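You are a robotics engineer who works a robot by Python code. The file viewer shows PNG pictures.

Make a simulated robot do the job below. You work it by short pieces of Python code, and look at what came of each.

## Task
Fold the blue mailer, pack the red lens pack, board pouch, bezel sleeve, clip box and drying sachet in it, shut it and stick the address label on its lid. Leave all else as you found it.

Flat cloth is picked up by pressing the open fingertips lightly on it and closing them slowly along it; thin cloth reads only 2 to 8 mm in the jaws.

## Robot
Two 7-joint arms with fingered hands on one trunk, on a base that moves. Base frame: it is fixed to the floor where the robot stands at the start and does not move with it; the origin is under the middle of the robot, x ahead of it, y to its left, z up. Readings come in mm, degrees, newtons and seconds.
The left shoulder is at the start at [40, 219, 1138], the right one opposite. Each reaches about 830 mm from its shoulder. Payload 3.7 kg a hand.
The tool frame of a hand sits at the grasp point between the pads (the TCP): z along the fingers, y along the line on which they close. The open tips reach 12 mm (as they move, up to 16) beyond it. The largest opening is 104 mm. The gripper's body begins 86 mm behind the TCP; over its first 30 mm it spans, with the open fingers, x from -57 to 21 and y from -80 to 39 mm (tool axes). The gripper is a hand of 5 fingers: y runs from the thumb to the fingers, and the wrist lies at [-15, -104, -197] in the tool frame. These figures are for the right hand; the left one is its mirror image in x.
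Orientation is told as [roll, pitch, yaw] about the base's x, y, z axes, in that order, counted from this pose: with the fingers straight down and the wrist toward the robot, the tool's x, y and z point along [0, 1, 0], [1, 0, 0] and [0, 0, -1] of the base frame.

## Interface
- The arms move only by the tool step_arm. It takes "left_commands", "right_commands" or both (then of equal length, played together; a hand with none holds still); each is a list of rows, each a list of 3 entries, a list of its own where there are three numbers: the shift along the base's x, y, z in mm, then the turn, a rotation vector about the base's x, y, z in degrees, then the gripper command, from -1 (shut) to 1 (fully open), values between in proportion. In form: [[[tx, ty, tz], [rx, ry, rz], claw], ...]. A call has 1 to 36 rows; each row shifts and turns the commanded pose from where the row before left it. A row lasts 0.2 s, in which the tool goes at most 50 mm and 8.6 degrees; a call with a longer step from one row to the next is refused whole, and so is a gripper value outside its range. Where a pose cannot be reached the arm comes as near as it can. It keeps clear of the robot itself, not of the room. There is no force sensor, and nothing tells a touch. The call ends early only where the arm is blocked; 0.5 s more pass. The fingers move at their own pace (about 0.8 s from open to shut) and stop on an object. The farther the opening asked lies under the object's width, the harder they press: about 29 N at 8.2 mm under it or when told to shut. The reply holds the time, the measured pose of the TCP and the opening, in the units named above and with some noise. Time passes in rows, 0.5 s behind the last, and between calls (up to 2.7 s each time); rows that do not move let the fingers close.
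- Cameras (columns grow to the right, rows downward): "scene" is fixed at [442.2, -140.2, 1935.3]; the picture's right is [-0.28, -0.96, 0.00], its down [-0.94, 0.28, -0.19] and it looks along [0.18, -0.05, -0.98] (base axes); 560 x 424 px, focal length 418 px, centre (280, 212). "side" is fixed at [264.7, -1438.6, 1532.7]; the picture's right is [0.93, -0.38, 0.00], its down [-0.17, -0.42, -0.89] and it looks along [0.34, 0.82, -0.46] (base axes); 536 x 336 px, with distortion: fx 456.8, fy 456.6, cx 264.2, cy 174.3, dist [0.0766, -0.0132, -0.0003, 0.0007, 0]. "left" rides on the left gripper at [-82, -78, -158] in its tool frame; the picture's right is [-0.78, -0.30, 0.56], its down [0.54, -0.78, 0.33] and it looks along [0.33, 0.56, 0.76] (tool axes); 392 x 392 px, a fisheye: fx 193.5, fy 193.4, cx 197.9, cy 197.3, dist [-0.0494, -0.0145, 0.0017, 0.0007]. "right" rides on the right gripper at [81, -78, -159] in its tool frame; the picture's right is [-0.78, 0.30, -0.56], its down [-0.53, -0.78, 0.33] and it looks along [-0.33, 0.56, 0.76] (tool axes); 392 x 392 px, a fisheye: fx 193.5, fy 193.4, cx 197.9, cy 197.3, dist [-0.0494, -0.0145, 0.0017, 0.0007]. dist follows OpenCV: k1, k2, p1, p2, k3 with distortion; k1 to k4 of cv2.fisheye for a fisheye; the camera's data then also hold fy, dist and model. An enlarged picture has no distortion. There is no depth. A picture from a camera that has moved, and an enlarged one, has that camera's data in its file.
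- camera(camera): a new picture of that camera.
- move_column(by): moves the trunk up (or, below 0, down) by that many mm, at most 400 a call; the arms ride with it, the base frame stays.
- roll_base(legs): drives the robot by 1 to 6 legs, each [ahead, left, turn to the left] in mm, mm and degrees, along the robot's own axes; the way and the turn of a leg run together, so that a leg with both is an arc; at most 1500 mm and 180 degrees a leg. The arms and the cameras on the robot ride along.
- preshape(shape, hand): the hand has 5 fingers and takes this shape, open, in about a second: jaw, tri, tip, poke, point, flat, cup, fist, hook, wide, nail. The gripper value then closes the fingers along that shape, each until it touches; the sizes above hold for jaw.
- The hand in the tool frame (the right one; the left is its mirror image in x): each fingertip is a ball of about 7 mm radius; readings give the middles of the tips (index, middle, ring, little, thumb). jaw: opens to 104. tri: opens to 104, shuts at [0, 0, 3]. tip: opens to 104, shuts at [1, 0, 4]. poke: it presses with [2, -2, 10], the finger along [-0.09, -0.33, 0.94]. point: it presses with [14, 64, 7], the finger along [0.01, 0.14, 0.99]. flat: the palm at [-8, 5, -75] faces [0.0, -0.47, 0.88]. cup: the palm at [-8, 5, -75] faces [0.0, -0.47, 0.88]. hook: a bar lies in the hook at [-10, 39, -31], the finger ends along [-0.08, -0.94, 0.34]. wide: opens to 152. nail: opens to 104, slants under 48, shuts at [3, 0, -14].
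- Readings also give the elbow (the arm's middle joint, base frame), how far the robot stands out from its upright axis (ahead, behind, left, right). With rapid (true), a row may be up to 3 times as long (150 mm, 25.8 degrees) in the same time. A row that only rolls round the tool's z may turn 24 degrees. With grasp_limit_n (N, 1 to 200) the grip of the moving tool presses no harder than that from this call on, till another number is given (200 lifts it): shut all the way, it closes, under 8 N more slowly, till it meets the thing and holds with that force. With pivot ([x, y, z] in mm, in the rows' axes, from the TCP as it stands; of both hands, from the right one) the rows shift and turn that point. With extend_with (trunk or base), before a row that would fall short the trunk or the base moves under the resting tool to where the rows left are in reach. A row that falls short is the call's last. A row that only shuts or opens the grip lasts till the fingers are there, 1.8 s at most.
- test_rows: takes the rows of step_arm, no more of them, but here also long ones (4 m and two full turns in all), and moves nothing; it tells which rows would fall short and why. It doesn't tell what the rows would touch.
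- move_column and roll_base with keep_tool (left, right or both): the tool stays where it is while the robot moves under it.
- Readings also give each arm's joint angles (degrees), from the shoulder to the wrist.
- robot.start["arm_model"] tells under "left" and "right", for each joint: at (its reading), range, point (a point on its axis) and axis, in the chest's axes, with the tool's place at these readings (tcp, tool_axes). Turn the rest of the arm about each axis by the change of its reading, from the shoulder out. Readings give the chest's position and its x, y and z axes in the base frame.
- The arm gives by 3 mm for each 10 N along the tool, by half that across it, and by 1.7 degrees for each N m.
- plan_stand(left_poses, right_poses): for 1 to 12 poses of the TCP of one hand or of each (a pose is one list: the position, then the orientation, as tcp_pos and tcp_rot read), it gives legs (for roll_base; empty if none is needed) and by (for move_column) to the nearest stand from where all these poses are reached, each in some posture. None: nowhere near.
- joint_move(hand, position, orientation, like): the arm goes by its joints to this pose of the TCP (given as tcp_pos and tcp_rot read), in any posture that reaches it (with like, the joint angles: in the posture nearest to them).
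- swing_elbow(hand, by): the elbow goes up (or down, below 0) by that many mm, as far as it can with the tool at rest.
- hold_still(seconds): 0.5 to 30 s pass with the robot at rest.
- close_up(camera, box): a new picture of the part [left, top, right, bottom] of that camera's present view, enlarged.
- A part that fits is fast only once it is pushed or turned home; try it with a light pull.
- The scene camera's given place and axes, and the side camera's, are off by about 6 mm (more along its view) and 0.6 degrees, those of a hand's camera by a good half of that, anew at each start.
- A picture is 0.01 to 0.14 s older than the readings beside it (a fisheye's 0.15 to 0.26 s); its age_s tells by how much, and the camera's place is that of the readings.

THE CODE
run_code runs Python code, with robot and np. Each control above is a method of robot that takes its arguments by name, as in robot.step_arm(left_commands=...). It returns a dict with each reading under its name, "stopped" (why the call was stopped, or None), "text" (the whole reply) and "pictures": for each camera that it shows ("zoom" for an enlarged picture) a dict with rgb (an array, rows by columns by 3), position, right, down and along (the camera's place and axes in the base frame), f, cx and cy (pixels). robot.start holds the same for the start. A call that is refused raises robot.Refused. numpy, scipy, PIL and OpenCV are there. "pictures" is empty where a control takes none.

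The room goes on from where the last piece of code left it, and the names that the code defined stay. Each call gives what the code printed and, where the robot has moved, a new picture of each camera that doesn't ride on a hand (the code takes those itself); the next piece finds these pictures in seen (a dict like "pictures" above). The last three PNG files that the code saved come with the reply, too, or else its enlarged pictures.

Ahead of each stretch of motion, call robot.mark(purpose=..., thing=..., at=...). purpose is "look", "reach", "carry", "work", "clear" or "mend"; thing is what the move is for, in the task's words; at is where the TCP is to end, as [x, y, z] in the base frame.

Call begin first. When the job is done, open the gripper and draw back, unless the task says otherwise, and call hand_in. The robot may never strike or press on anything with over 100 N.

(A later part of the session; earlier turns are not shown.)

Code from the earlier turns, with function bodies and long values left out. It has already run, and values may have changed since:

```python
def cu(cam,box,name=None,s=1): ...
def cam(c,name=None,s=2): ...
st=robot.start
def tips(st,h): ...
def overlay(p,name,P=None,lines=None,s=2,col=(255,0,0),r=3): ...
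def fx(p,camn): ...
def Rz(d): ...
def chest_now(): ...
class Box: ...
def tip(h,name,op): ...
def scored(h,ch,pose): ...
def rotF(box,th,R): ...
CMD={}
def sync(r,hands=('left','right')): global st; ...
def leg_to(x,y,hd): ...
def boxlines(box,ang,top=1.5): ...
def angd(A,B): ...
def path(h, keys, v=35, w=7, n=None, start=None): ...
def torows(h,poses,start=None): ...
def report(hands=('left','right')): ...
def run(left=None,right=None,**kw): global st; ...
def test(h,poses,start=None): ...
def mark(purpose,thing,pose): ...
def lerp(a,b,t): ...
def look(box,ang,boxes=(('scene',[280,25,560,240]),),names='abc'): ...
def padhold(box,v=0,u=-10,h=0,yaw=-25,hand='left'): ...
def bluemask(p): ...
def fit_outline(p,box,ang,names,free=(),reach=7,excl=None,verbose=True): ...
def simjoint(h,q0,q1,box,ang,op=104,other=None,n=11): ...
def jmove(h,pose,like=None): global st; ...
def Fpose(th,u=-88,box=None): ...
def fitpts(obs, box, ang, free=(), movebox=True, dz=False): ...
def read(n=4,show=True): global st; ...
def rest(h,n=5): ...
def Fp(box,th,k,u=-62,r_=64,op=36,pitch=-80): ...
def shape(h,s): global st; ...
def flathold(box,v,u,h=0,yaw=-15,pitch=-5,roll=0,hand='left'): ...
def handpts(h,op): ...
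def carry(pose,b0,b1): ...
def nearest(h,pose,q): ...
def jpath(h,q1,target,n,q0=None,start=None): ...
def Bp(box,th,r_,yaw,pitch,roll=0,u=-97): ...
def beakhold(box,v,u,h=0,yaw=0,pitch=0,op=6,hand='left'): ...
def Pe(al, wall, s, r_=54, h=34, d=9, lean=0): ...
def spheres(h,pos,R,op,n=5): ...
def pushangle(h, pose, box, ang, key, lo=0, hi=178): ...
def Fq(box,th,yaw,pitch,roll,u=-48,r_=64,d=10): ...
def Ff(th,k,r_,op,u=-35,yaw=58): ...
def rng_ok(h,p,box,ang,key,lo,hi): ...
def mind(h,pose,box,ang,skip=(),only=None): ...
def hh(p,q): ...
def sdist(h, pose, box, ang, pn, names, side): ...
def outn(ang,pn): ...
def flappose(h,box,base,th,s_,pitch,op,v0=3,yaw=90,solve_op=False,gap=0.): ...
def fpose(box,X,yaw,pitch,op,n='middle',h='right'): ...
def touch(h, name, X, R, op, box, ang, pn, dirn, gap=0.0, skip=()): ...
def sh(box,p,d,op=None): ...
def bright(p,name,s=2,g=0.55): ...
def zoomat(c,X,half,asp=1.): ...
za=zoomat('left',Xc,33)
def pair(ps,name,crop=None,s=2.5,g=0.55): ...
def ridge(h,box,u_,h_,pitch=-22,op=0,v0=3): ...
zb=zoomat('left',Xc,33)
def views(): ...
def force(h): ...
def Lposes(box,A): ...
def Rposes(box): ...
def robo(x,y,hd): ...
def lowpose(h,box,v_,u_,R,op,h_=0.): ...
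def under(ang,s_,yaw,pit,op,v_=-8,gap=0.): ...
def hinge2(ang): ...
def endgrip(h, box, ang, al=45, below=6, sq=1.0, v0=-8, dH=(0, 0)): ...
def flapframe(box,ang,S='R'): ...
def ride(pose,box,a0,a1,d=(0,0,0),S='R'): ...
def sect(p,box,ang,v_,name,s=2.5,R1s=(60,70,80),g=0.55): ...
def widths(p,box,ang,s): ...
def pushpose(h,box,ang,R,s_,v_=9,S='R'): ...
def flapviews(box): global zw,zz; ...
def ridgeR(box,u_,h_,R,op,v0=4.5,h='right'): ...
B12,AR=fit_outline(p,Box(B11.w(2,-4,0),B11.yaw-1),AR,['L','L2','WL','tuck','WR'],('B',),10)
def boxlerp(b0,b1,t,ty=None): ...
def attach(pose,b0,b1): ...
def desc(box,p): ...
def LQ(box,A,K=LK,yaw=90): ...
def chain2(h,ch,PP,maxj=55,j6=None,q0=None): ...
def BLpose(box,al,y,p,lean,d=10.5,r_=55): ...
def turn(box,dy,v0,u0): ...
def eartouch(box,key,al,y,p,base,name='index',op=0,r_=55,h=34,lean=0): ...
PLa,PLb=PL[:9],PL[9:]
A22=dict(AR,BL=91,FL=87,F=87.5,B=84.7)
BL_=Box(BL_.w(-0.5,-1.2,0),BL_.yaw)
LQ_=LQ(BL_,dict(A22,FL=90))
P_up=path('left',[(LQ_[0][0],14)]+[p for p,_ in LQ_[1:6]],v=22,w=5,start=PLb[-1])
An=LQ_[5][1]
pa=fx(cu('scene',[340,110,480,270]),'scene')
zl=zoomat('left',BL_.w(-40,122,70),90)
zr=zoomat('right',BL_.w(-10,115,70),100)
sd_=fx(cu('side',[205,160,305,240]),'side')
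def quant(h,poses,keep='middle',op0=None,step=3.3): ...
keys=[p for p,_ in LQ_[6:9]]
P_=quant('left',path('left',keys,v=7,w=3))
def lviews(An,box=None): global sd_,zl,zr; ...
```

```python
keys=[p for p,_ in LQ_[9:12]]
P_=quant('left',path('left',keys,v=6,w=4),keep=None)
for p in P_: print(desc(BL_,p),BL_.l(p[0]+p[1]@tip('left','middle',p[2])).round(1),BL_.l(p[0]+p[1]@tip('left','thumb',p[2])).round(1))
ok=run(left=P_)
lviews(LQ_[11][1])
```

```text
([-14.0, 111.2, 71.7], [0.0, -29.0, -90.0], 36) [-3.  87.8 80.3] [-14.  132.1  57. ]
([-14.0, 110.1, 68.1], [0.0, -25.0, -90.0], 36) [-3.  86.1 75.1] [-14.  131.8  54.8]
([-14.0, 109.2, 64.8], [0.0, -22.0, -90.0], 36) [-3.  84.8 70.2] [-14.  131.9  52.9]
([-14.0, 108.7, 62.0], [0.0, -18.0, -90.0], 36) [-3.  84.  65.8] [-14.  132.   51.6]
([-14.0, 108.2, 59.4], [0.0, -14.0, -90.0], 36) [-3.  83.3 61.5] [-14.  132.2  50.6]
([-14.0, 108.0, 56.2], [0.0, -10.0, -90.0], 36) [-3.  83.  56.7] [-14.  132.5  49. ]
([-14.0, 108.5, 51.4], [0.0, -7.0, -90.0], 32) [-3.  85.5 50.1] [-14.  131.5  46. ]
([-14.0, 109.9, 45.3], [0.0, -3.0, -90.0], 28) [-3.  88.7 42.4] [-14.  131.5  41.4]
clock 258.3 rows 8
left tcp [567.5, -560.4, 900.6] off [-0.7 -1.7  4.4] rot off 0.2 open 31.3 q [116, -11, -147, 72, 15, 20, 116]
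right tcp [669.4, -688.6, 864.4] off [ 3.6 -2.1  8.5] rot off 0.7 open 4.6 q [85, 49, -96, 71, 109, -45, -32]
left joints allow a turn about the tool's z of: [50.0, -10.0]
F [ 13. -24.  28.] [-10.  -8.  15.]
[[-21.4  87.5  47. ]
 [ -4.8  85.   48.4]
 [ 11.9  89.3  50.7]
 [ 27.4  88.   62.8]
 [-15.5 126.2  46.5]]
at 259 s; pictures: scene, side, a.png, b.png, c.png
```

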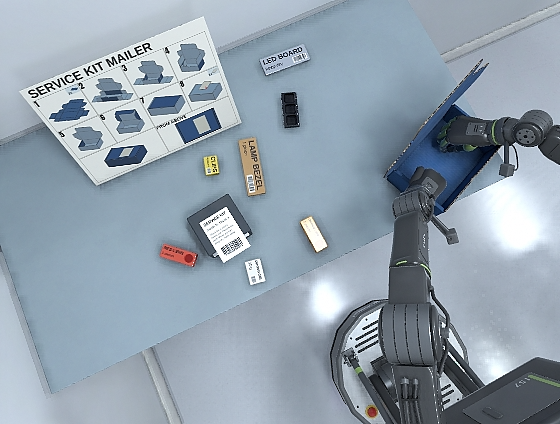

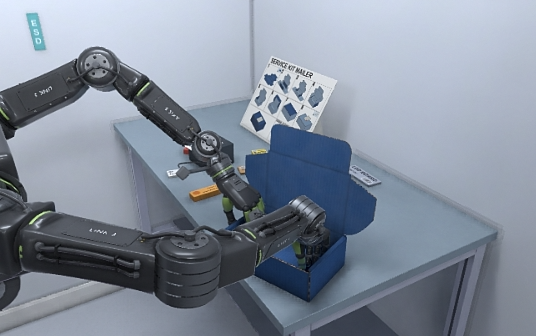

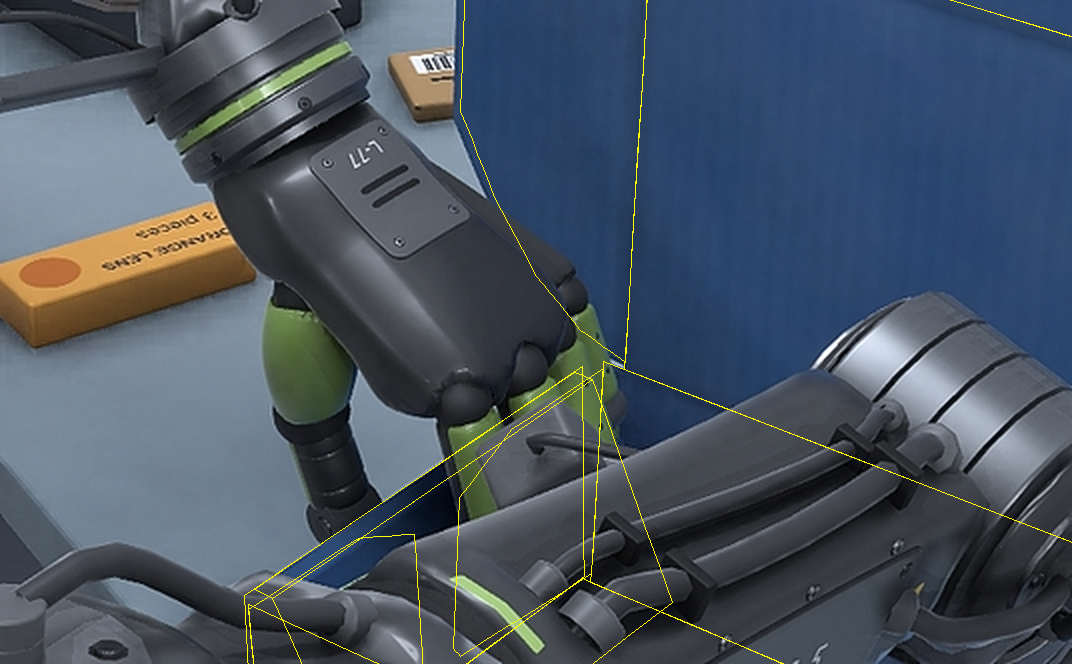

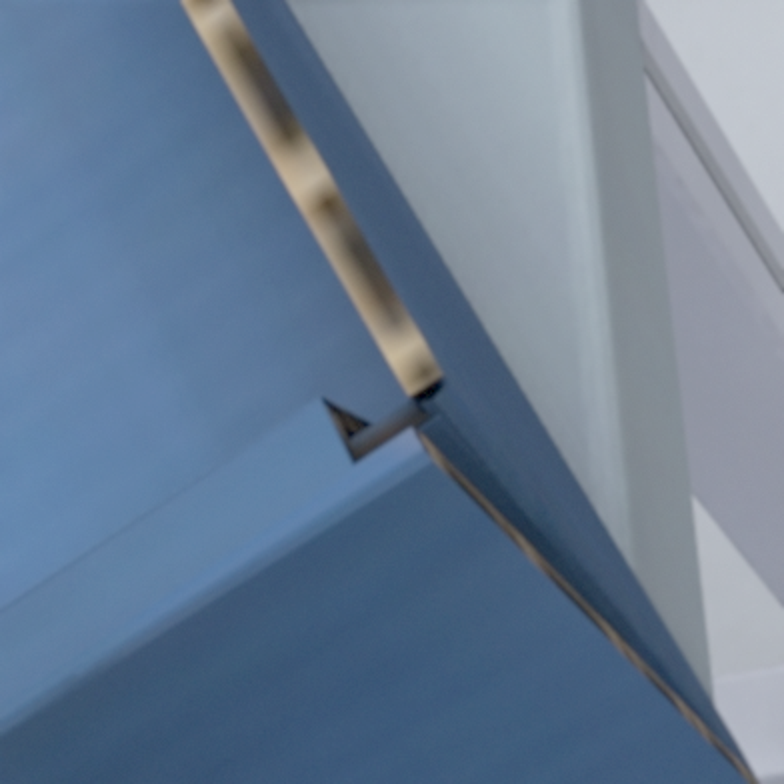

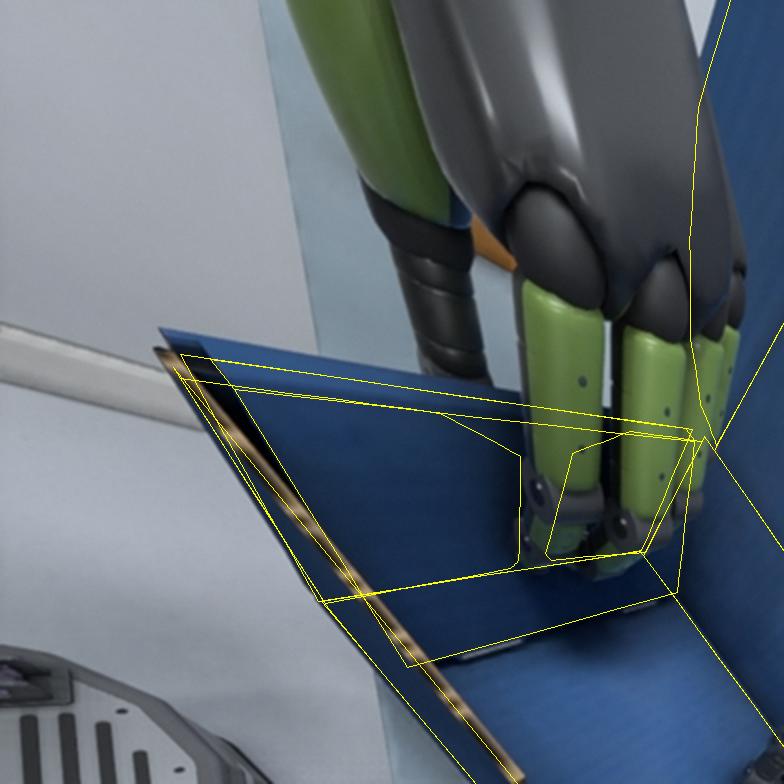

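```python
pa=fx(cu('scene',[360,45,520,225]),'scene')
An=dict(LQ_[11][1])
Bn,An=fit_outline(pa,BL_,An,['tuck','WL','F','WR','lid'],('B',),8)
overlay(pa,'a.png',lines=boxlines(Bn,An,0),s=2)
print(BL_.l(Bn.O),Bn.yaw-BL_.yaw)
sd_=fx(cu('side',[230,110,390,310]),'side'); overlay(sd_,'b.png',lines=boxlines(Bn,An,0),s=2)
zl=zoomat('left',Bn.w(-30,122,40),75); overlay(zl,'c.png',lines=boxlines(Bn,An,0),s=2)
rest('left')
Q,EL,m=scored('left',chest_now(),CMD['left'])
for q,e,mm in zip(Q,EL,m):
    if mm>0: print(q.round().astype(int).tolist(),e.round().tolist(),round(mm))
```

```text
fit [635.03, -640.91, 30.73, 85.45] n 114 med 0.27
[1.9 5.1 0. ] 0.2249868082848714
left pos [ 566.  -560.8  898.2] sd [0. 0. 0.] off [-2.1 -2.1  2. ] rot [0.1, 0.07, -0.15]
[47, -21, -18, 71, 25, -90, -36] [273.0, -377.0, 953.0] 2
[48, -17, -23, 71, 31, -87, -32] [280.0, -357.0, 954.0] 6
[50, -13, -29, 71, 37, -85, -28] [286.0, -337.0, 958.0] 10
[53, -10, -35, 71, 42, -82, -24] [293.0, -318.0, 964.0] 13
[55, -7, -41, 71, 48, -79, -21] [299.0, -300.0, 973.0] 16
[58, -3, -47, 71, 53, -76, -18] [306.0, -284.0, 985.0] 20
[61, -1, -53, 71, 58, -72, -16] [312.0, -269.0, 998.0] 22
[65, 2, -59, 71, 63, -68, -13] [317.0, -256.0, 1014.0] 25
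[69, 4, -65, 71, 69, -64, -11] [322.0, -246.0, 1031.0] 27
[72, 5, -72, 71, 74, -60, -10] [327.0, -237.0, 1050.0] 28
[77, 6, -79, 71, 79, -55, -8] [331.0, -231.0, 1069.0] 29
[81, 7, -85, 71, 85, -51, -7] [334.0, -228.0, 1090.0] 30
[85, 7, -92, 71, 91, -46, -7] [337.0, -227.0, 1111.0] 30
[89, 6, -99, 71, 97, -42, -8] [338.0, -228.0, 1131.0] 29
[93, 5, -105, 71, 104, -37, -9] [339.0, -233.0, 1152.0] 28
[97, 4, -112, 71, 112, -33, -11] [339.0, -239.0, 1172.0] 27
[101, 2, -118, 71, 121, -29, -15] [338.0, -249.0, 1190.0] 25
[105, 0, -125, 71, 132, -25, -21] [337.0, -260.0, 1208.0] 22
[108, -2, -131, 71, 146, -22, -29] [334.0, -274.0, 1224.0] 16
[111, -5, -137, 71, 162, -20, -40] [331.0, -289.0, 1238.0] 2
[47, -21, -18, 71, -155, 90, 144] [273.0, -377.0, 953.0] 2
[48, -17, -23, 71, -149, 87, 148] [280.0, -357.0, 954.0] 6
[50, -13, -29, 71, -143, 85, 152] [286.0, -337.0, 958.0] 10
[53, -10, -35, 71, -138, 82, 156] [293.0, -318.0, 964.0] 13
[55, -7, -41, 71, -132, 79, 159] [299.0, -300.0, 973.0] 13
[58, -3, -47, 71, -127, 76, 162] [306.0, -284.0, 985.0] 10
[61, -1, -53, 71, -122, 72, 164] [312.0, -269.0, 998.0] 8
[65, 2, -59, 71, -117, 68, 167] [317.0, -256.0, 1014.0] 5
[69, 4, -65, 71, -111, 64, 169] [322.0, -246.0, 1031.0] 3
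[72, 5, -72, 71, -106, 60, 170] [327.0, -237.0, 1050.0] 2
[77, 6, -79, 71, -101, 55, 172] [331.0, -231.0, 1069.0] 0
[93, 5, -105, 71, -76, 37, 171] [339.0, -233.0, 1152.0] 1
[97, 4, -112, 71, -68, 33, 169] [339.0, -239.0, 1172.0] 3
[101, 2, -118, 71, -59, 29, 165] [338.0, -249.0, 1190.0] 7
[105, 0, -125, 71, -48, 25, 159] [337.0, -260.0, 1208.0] 13
[108, -2, -131, 71, -34, 22, 151] [334.0, -274.0, 1224.0] 16
[111, -5, -137, 71, -18, 20, 140] [331.0, -289.0, 1238.0] 10
[114, -8, -143, 71, 1, 20, 127] [327.0, -306.0, 1249.0] 4
at 259 s; pictures: a.png, b.png, c.png
```

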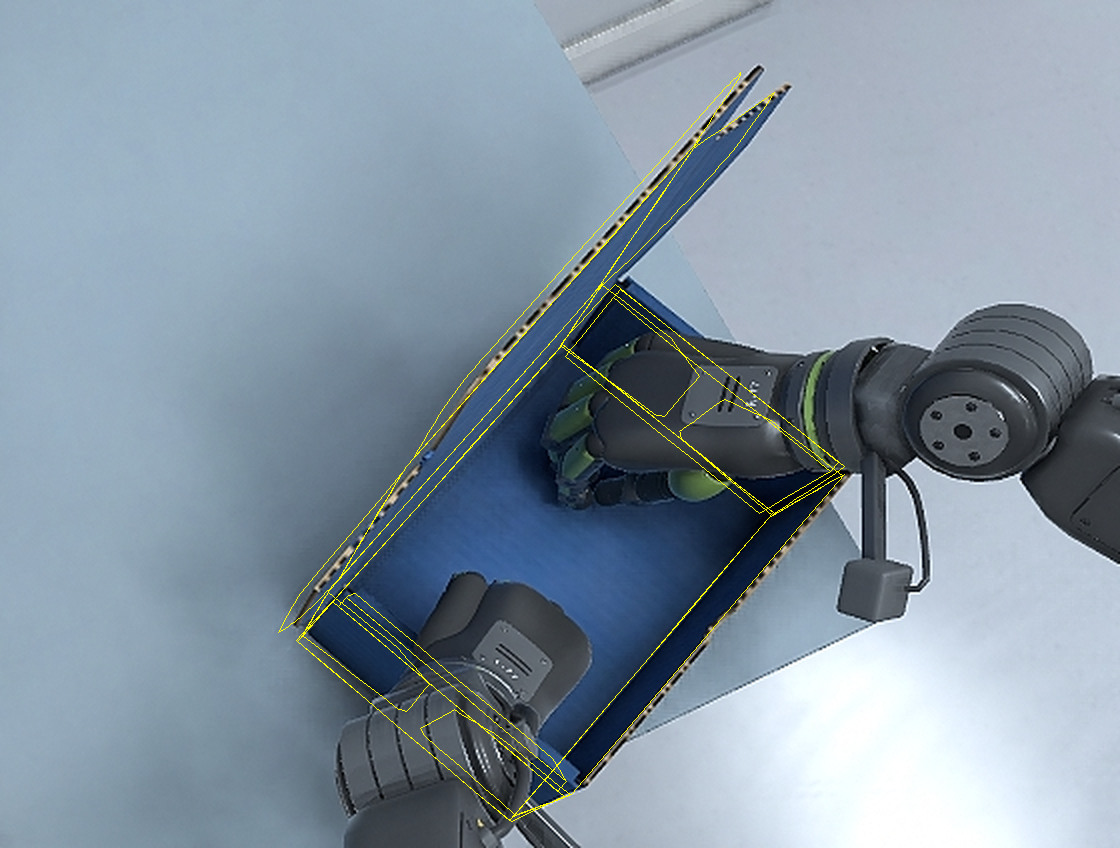

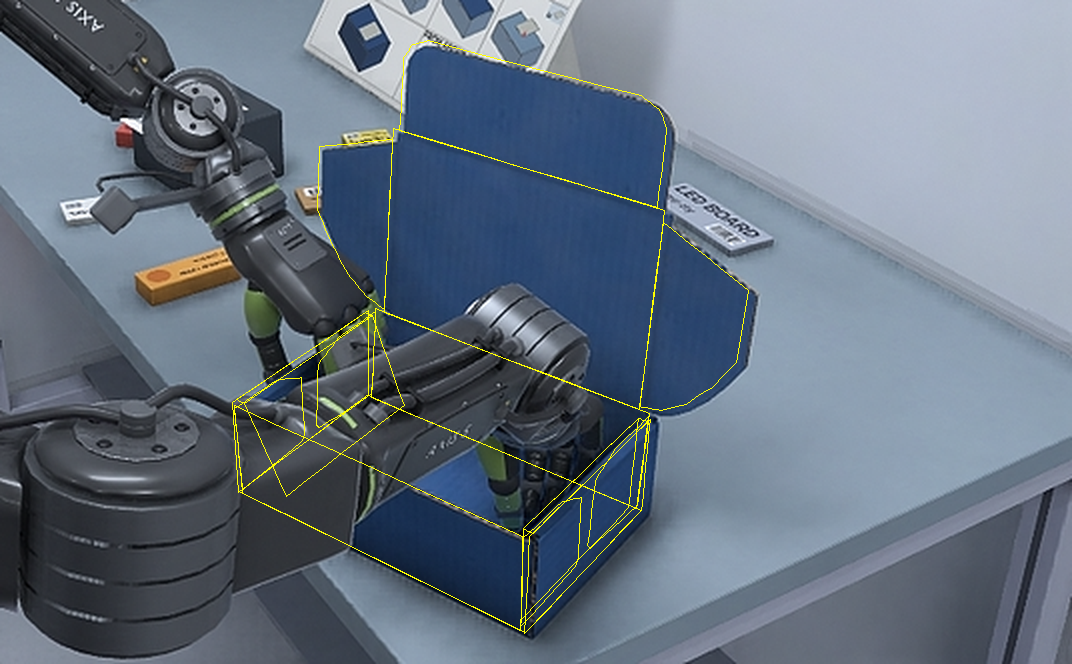

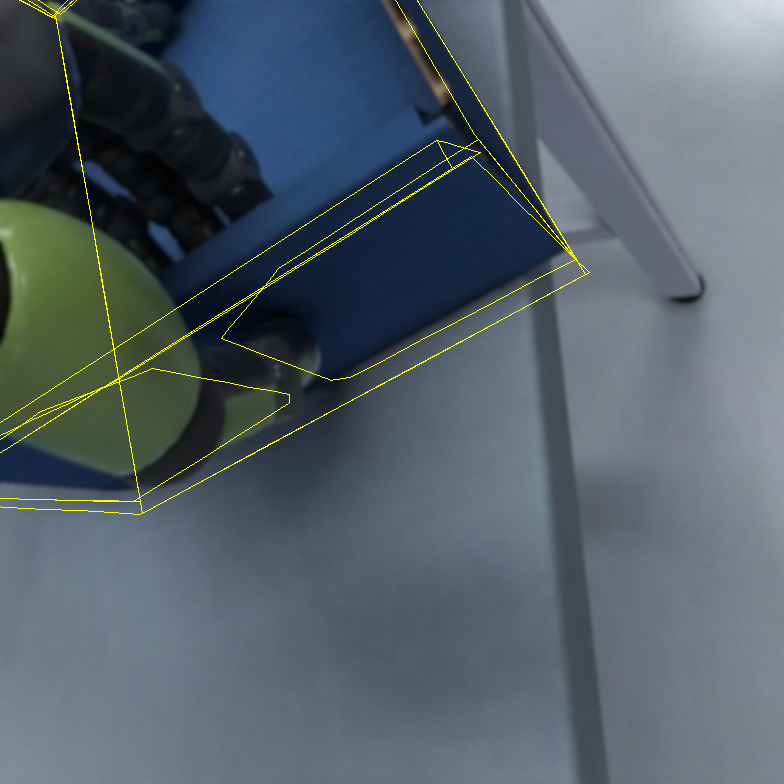

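```python
BL_=Box(BL_.w(0,-3,0),BL_.yaw)
k1=(BL_.w(-14,114.5,42),BL_.R(-90,-3),21.); k2=(BL_.w(-14,116.5,39),BL_.R(-90,-3),13.); k3=(BL_.w(-14,118,37),BL_.R(-90,-3),6.); k4=(BL_.w(-14,118,36),BL_.R(-90,-3),0.)
P_=[k1,k2,k3,k4]
test('left',P_)
ok=run(left=P_)
Afl=dict(A22,L=90,L1=90,L2=90,FL=90,BL=90,B=85.5)
def lviews2(box):
    print('F',(force('right')@Rz(box.yaw)).round(),(force('left')@Rz(box.yaw)).round())
    print(box.l(tips(st,'left')).round(1))
    global zl,zr,zr2
    zr2=zoomat('right',box.w(0,112,0),62); bright(zr2,'a.png',2.5)
    zl=zoomat('left',box.w(-74,116,74),22); bright(zl,'b.png',2)
    zr=zoomat('right',box.w(-10,105,50),100); overlay(zr,'c.png',lines=boxlines(box,Afl,0),s=2)
lviews2(BL_)
```

```text
every row is in reach
left fingertips at the last pose, as now bent (base frame): [[569.0, -574.0, 886.0], [584.0, -566.0, 886.0], [598.0, -556.0, 889.0], [611.0, -549.0, 901.0], [557.0, -541.0, 885.0]]
clock 260.2 rows 4
left tcp [566.9, -556.0, 896.8] off [ 1.3 -1.7  9.9] rot off 0.4 open 21.1 q [114, -8, -143, 72, 4, 18, 124]
right tcp [669.3, -688.7, 864.4] off [ 3.5 -2.2  8.5] rot off 0.8 open 4.6 q [85, 49, -96, 71, 109, -45, -32]
left joints allow a turn about the tool's z of: [50.0, -10.0]
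F [ 13. -25.  28.] [  2. -16.  33.]
[[-18.8  99.   42.7]
 [ -3.1  97.3  43.3]
 [ 14.1  99.   46.6]
 [ 29.1 101.4  58.6]
 [-13.6 128.6  44. ]]
at 260 s; pictures: scene, side, a.png, b.png, c.png
```

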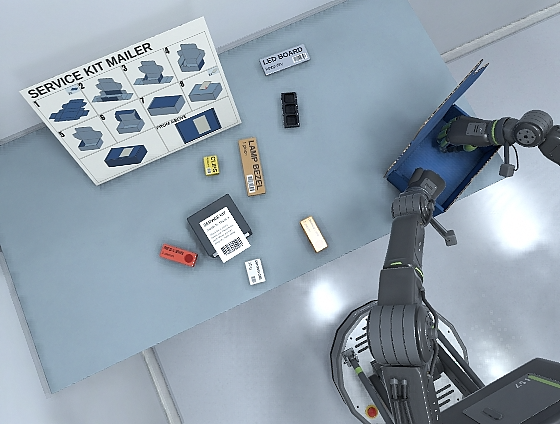

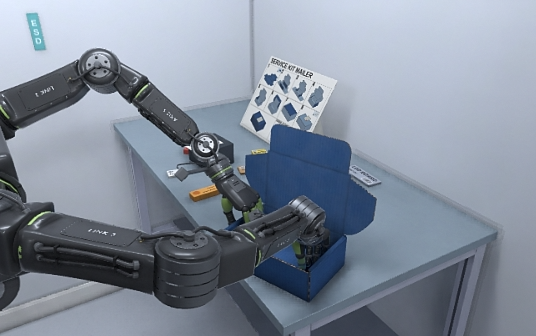

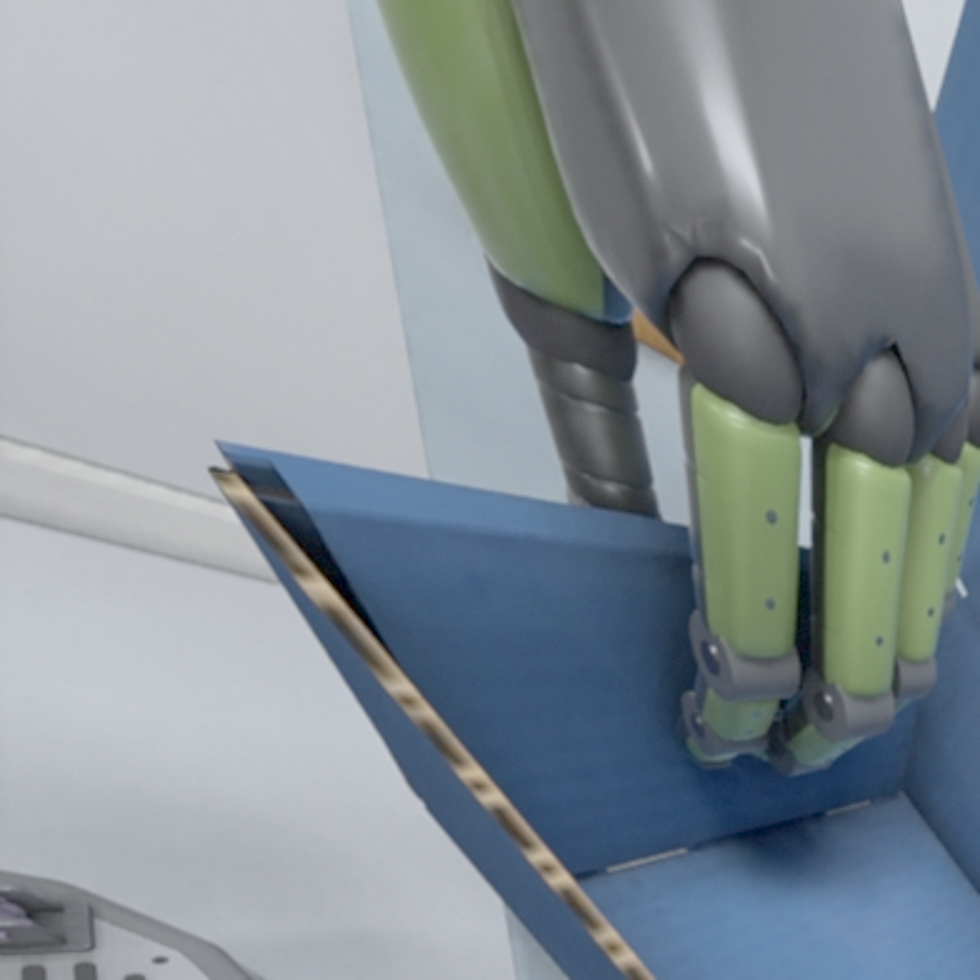

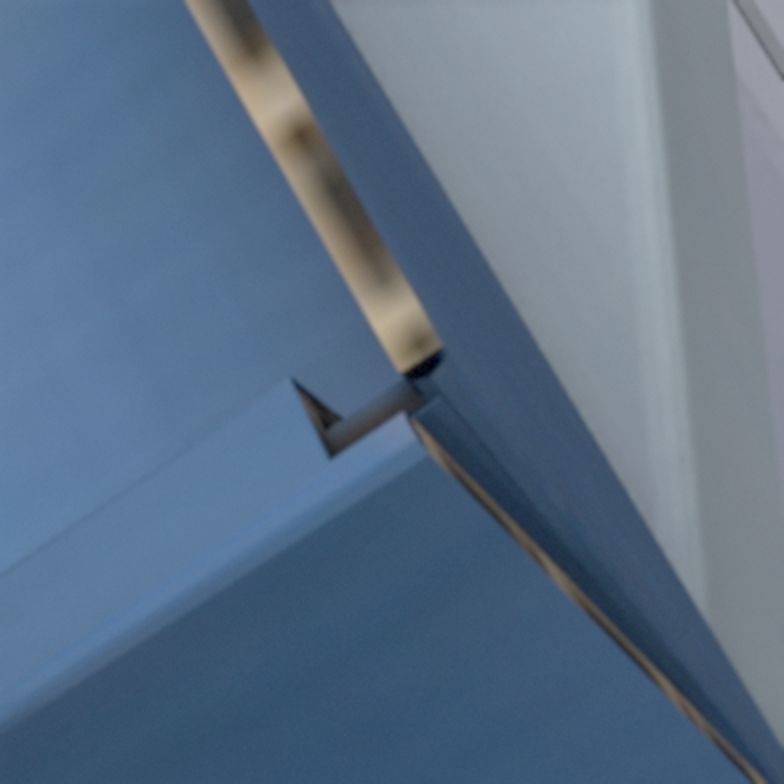

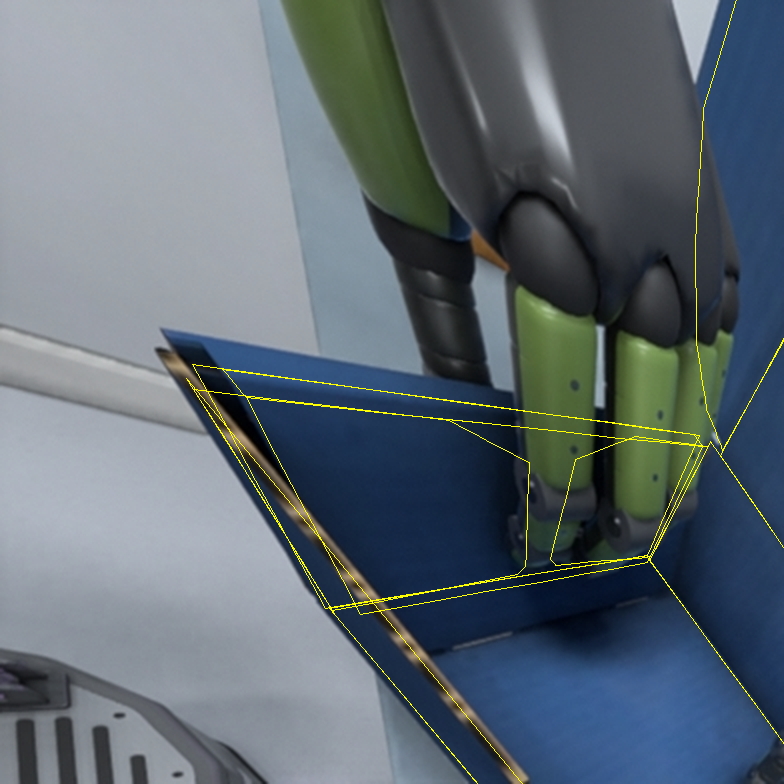

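```python
k5=(BL_.w(-14,118,42),BL_.R(-90,-3),0.); k6=(BL_.w(-14,118,47),BL_.R(-90,-3),0.)
ok=run(left=[k5,k6,k6])
lviews2(BL_)
```

```text
clock 261.3 rows 3
left tcp [565.1, -555.3, 898.2] off [-0.5 -1.   0.3] rot off 0.3 open 16.7 q [114, -8, -142, 73, 0, 18, 126]
right tcp [669.1, -687.8, 864.5] off [ 3.3 -1.3  8.6] rot off 0.6 open 4.6 q [85, 50, -96, 71, 109, -45, -32]
left joints allow a turn about the tool's z of: [50.0, -10.0]
F [ 14. -19.  29.] [-6. -4.  1.]
[[-24.3 100.7  44. ]
 [ -3.5 101.   44.4]
 [ 13.9 100.4  48.1]
 [ 27.4 104.6  60.6]
 [-16.2 128.2  44.7]]
at 261 s; pictures: scene, side, a.png, b.png, c.png
```

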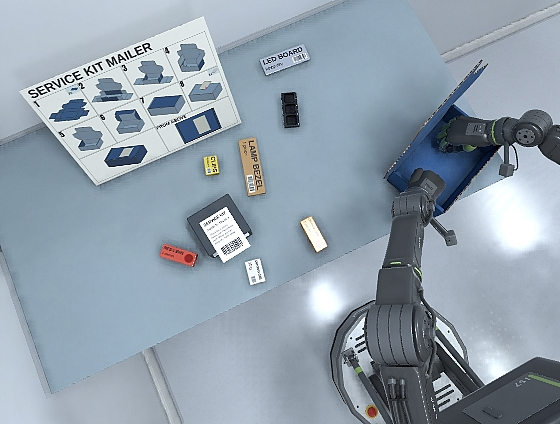

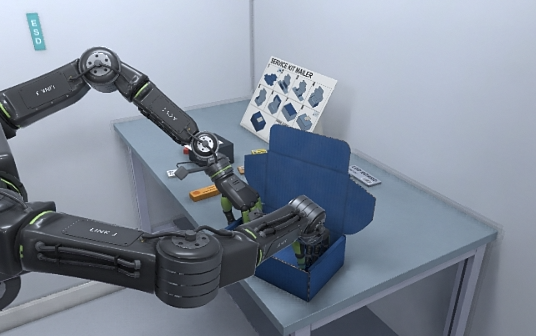

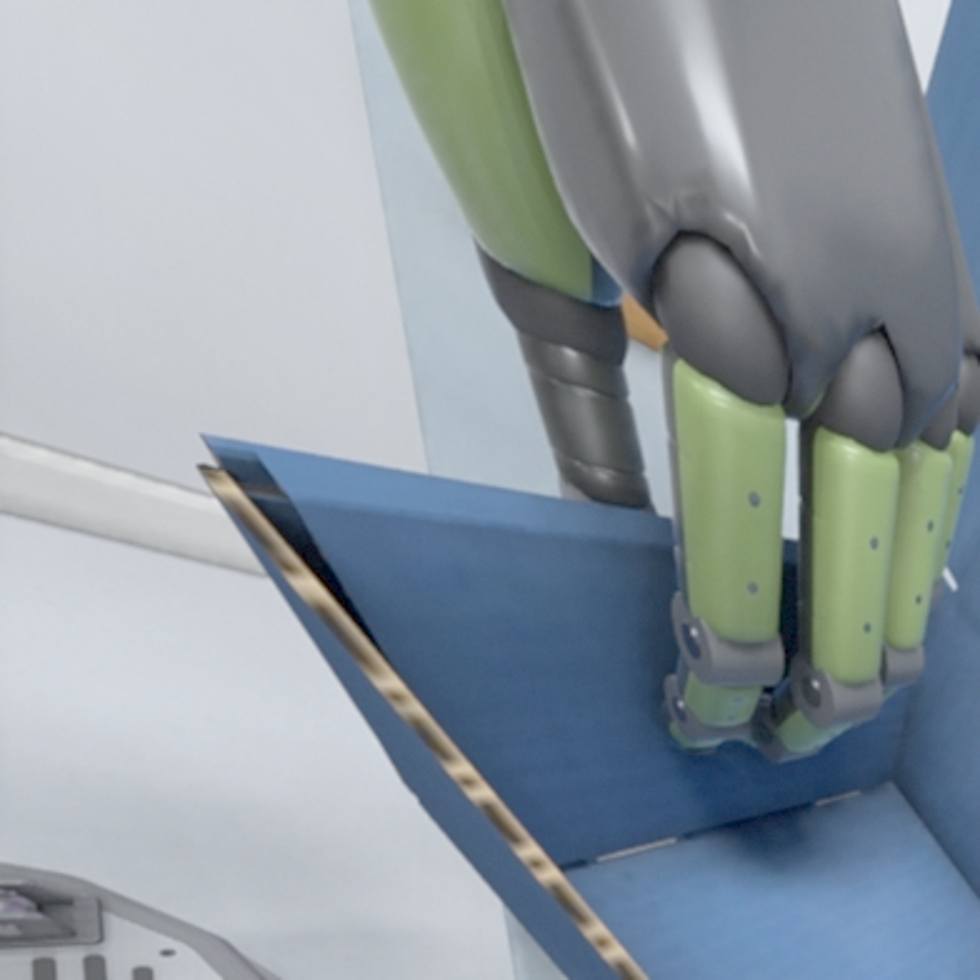

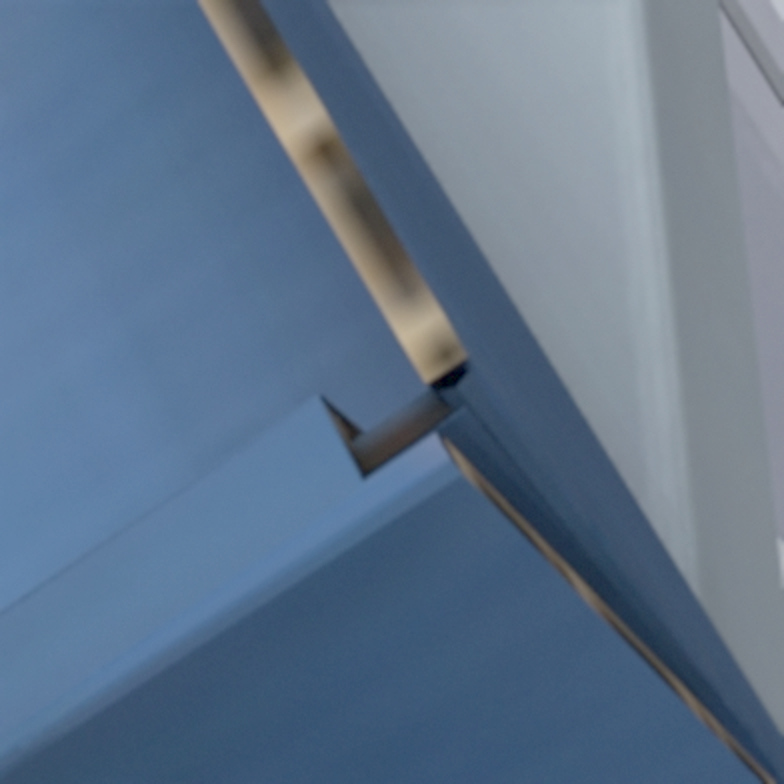

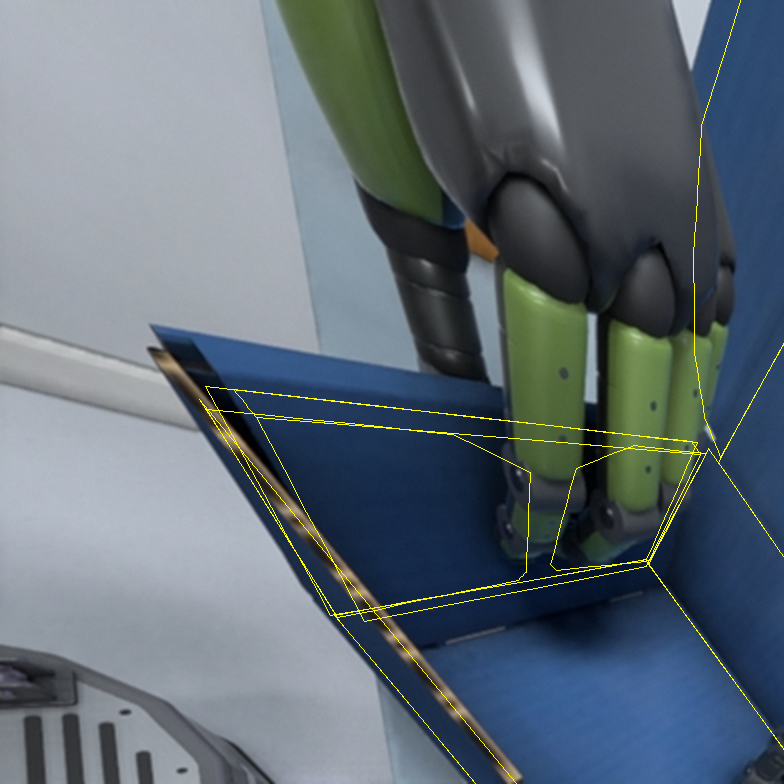

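```python
for pt in (-6,-9,-12):
    k=(BL_.w(-14,118,47),BL_.R(-90,pt),0.)
    ok=run(left=[k])
    print(BL_.l(tips(st,'left')).round(1).tolist())
    if not ok or st['left_opening']<11.5: break
lviews2(BL_)
```

```text
clock 262.1 rows 1
left tcp [563.1, -555.2, 898.7] off [-2.5 -0.9  0.8] rot off 0.4 open 14.8 q [113, -5, -140, 75, 0, 16, 124]
right tcp [669.1, -687.9, 864.5] off [ 3.3 -1.4  8.6] rot off 0.6 open 4.6 q [85, 50, -96, 71, 109, -45, -32]
left joints allow a turn about the tool's z of: [50.0, -10.0]
[[-21.6, 104.2, 45.0], [-5.2, 102.0, 45.6], [10.2, 103.7, 49.3], [25.8, 106.3, 61.6], [-16.2, 130.2, 44.7]]
clock 262.9 rows 1
left tcp [565.0, -552.6, 897.8] off [-0.6  1.7 -0.1] rot off 0.6 open 13.1 q [112, -2, -138, 77, -1, 13, 121]
right tcp [668.6, -685.6, 864.7] off [2.8 0.9 8.8] rot off 0.7 open 4.6 q [85, 50, -96, 71, 109, -45, -32]
left joints allow a turn about the tool's z of: [60.0, -20.0]
[[-20.6, 107.9, 45.5], [-2.5, 106.1, 46.7], [13.2, 107.2, 49.7], [29.4, 107.8, 60.2], [-13.2, 128.9, 44.5]]
clock 263.7 rows 1
left tcp [564.8, -554.8, 897.7] off [-0.8 -0.5 -0.2] rot off 0.7 open 10.0 q [109, 1, -135, 79, -2, 11, 118]
right tcp [669.0, -687.4, 864.3] off [ 3.2 -0.9  8.4] rot off 0.7 open 4.6 q [85, 50, -96, 71, 109, -45, -32]
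left joints allow a turn about the tool's z of: [60.0, -60.0]
[[-18.5, 108.1, 46.3], [-4.4, 106.9, 47.4], [12.2, 105.9, 50.5], [28.6, 108.5, 60.7], [-14.0, 126.7, 44.1]]
F [ 15. -16.  28.] [-6. -0. -1.]
[[-18.5 108.1  46.3]
 [ -4.4 106.9  47.4]
 [ 12.2 105.9  50.5]
 [ 28.6 108.5  60.7]
 [-14.  126.7  44.1]]
at 264 s; pictures: scene, side, a.png, b.png, c.png
```

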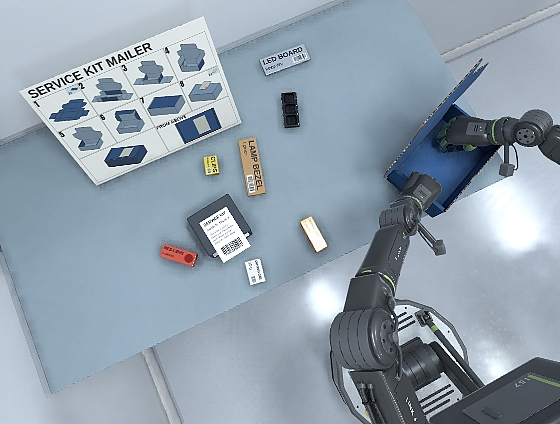

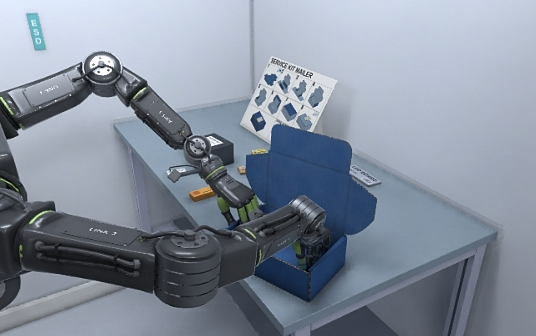

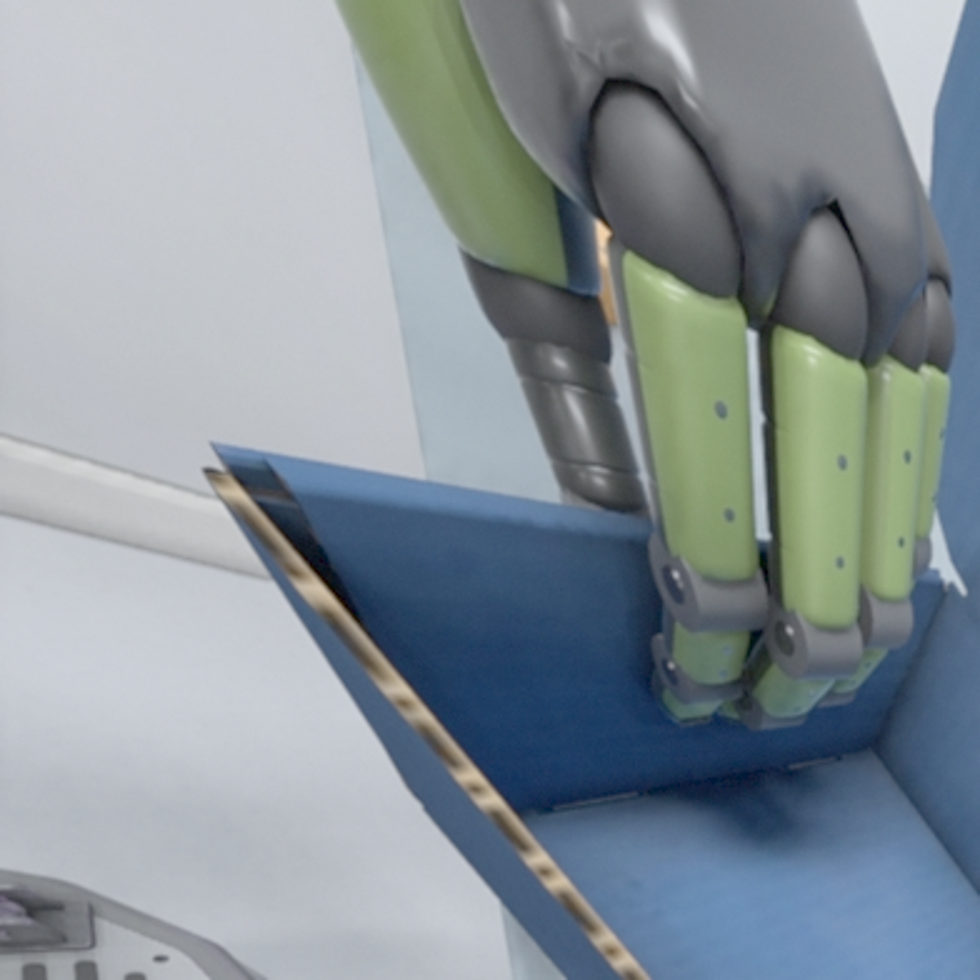

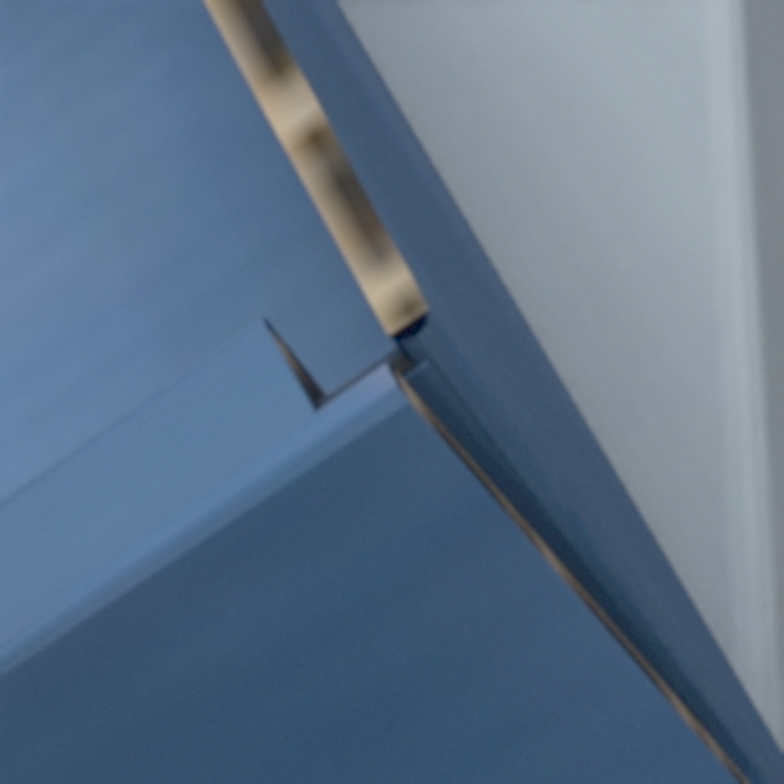

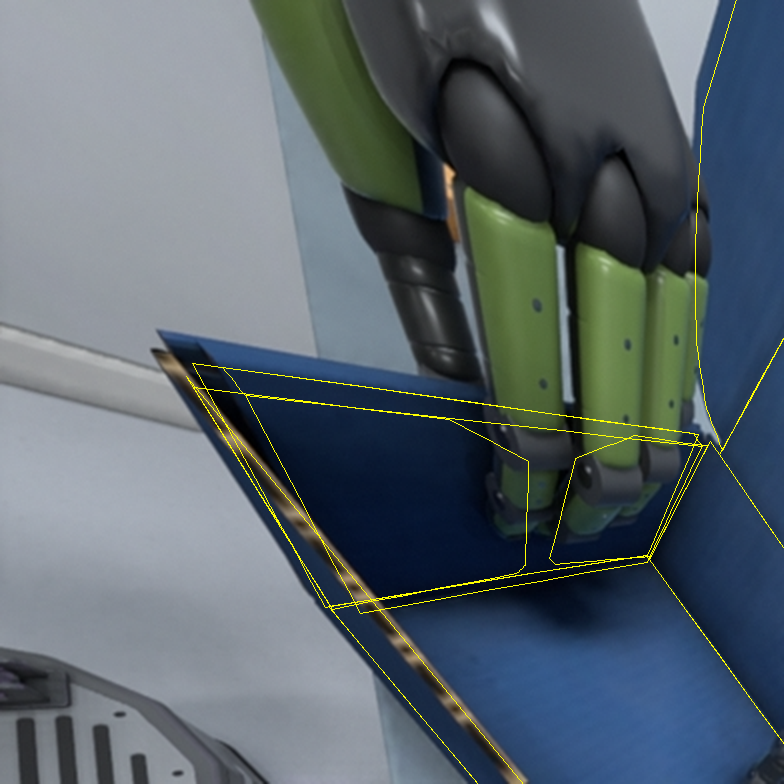

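```python
def tabviews(box):
    global za,zb
    za=zoomat('right',box.w(-38,112,0),26); bright(za,'a.png',2.5)
    zb=zoomat('right',box.w(41,112,0),26); bright(zb,'b.png',2.5)
tabviews(BL_)
print(st['left_fingertips'],st['left_opening'])
print(BL_.l(za['position']))
```

```text
[[-3.5, 9.6, 2.5], [10.6, 10.8, 1.6], [27.2, 12.3, -1.3], [43.6, 11.7, -11.9], [0.8, -9.1, 0.9]] 10.0
[-99.8  -8.  171.8]
at 264 s; pictures: a.png, b.png
```

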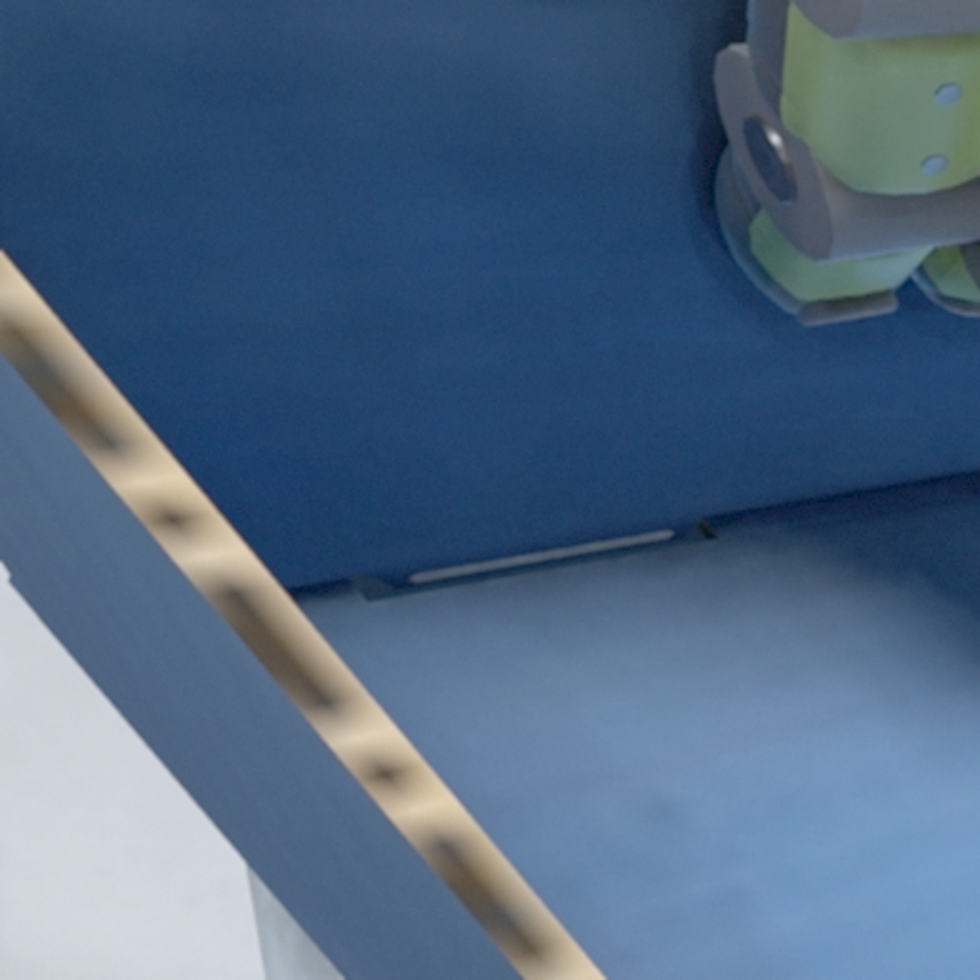

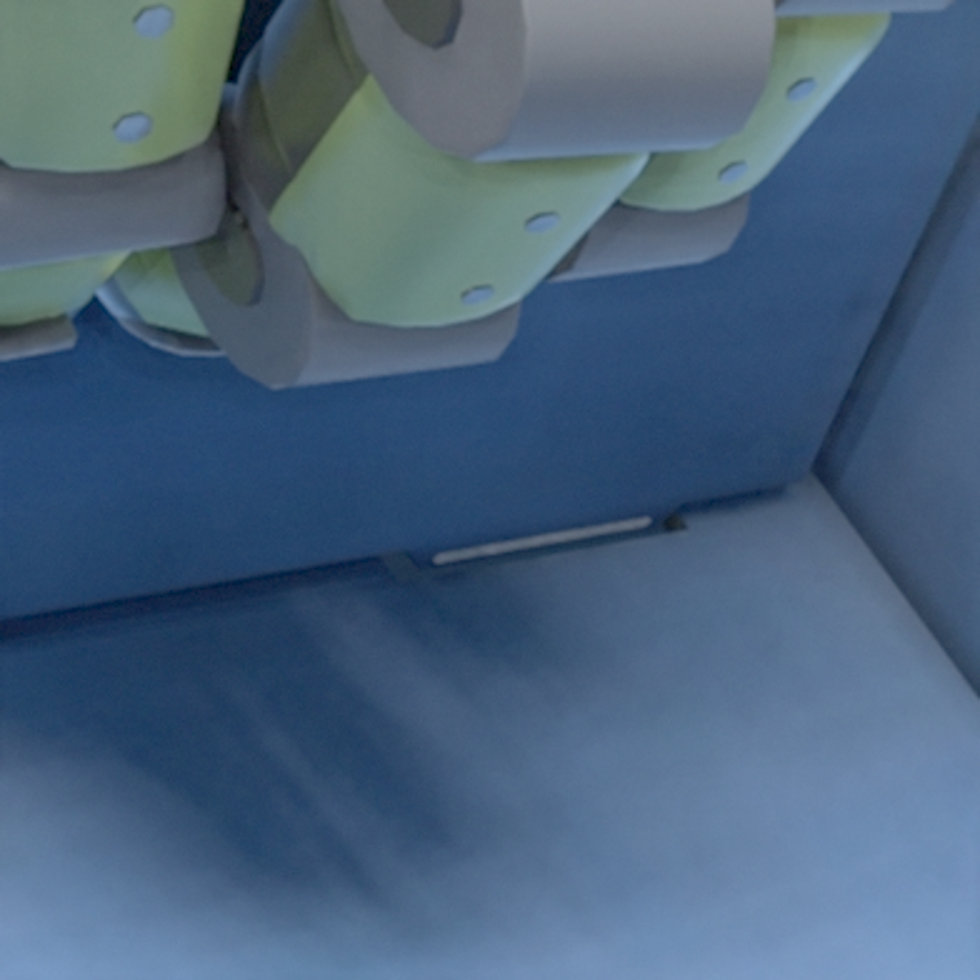

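```python
ok=run(left=[(BL_.w(-14,118.5,45),BL_.R(-90,-7),0.),(BL_.w(-14,118.5,42),BL_.R(-90,-2),0.)])
print((force('left')@Rz(BL_.yaw)).round(),BL_.l(tips(st,'left')).round(1).tolist())
tabviews(BL_)
zl=zoomat('left',BL_.w(-74,116,74),22); bright(zl,'c.png',2)
```

```text
clock 264.6 rows 2
left tcp [565.3, -555.9, 897.1] off [-0.  -2.1  4.2] rot off 0.4 open 9.9 q [113, -7, -141, 72, -8, 20, 133]
right tcp [668.8, -687.4, 864.3] off [ 3.  -0.9  8.4] rot off 0.8 open 4.6 q [85, 50, -96, 71, 109, -45, -32]
left joints allow a turn about the tool's z of: [50.0, -10.0]
[ -7. -12.  14.] [[-18.6, 107.1, 44.0], [-4.9, 106.3, 44.6], [12.5, 105.5, 48.7], [28.2, 106.9, 58.1], [-15.2, 125.6, 43.9]]
at 265 s; pictures: scene, side, a.png, b.png, c.png
```

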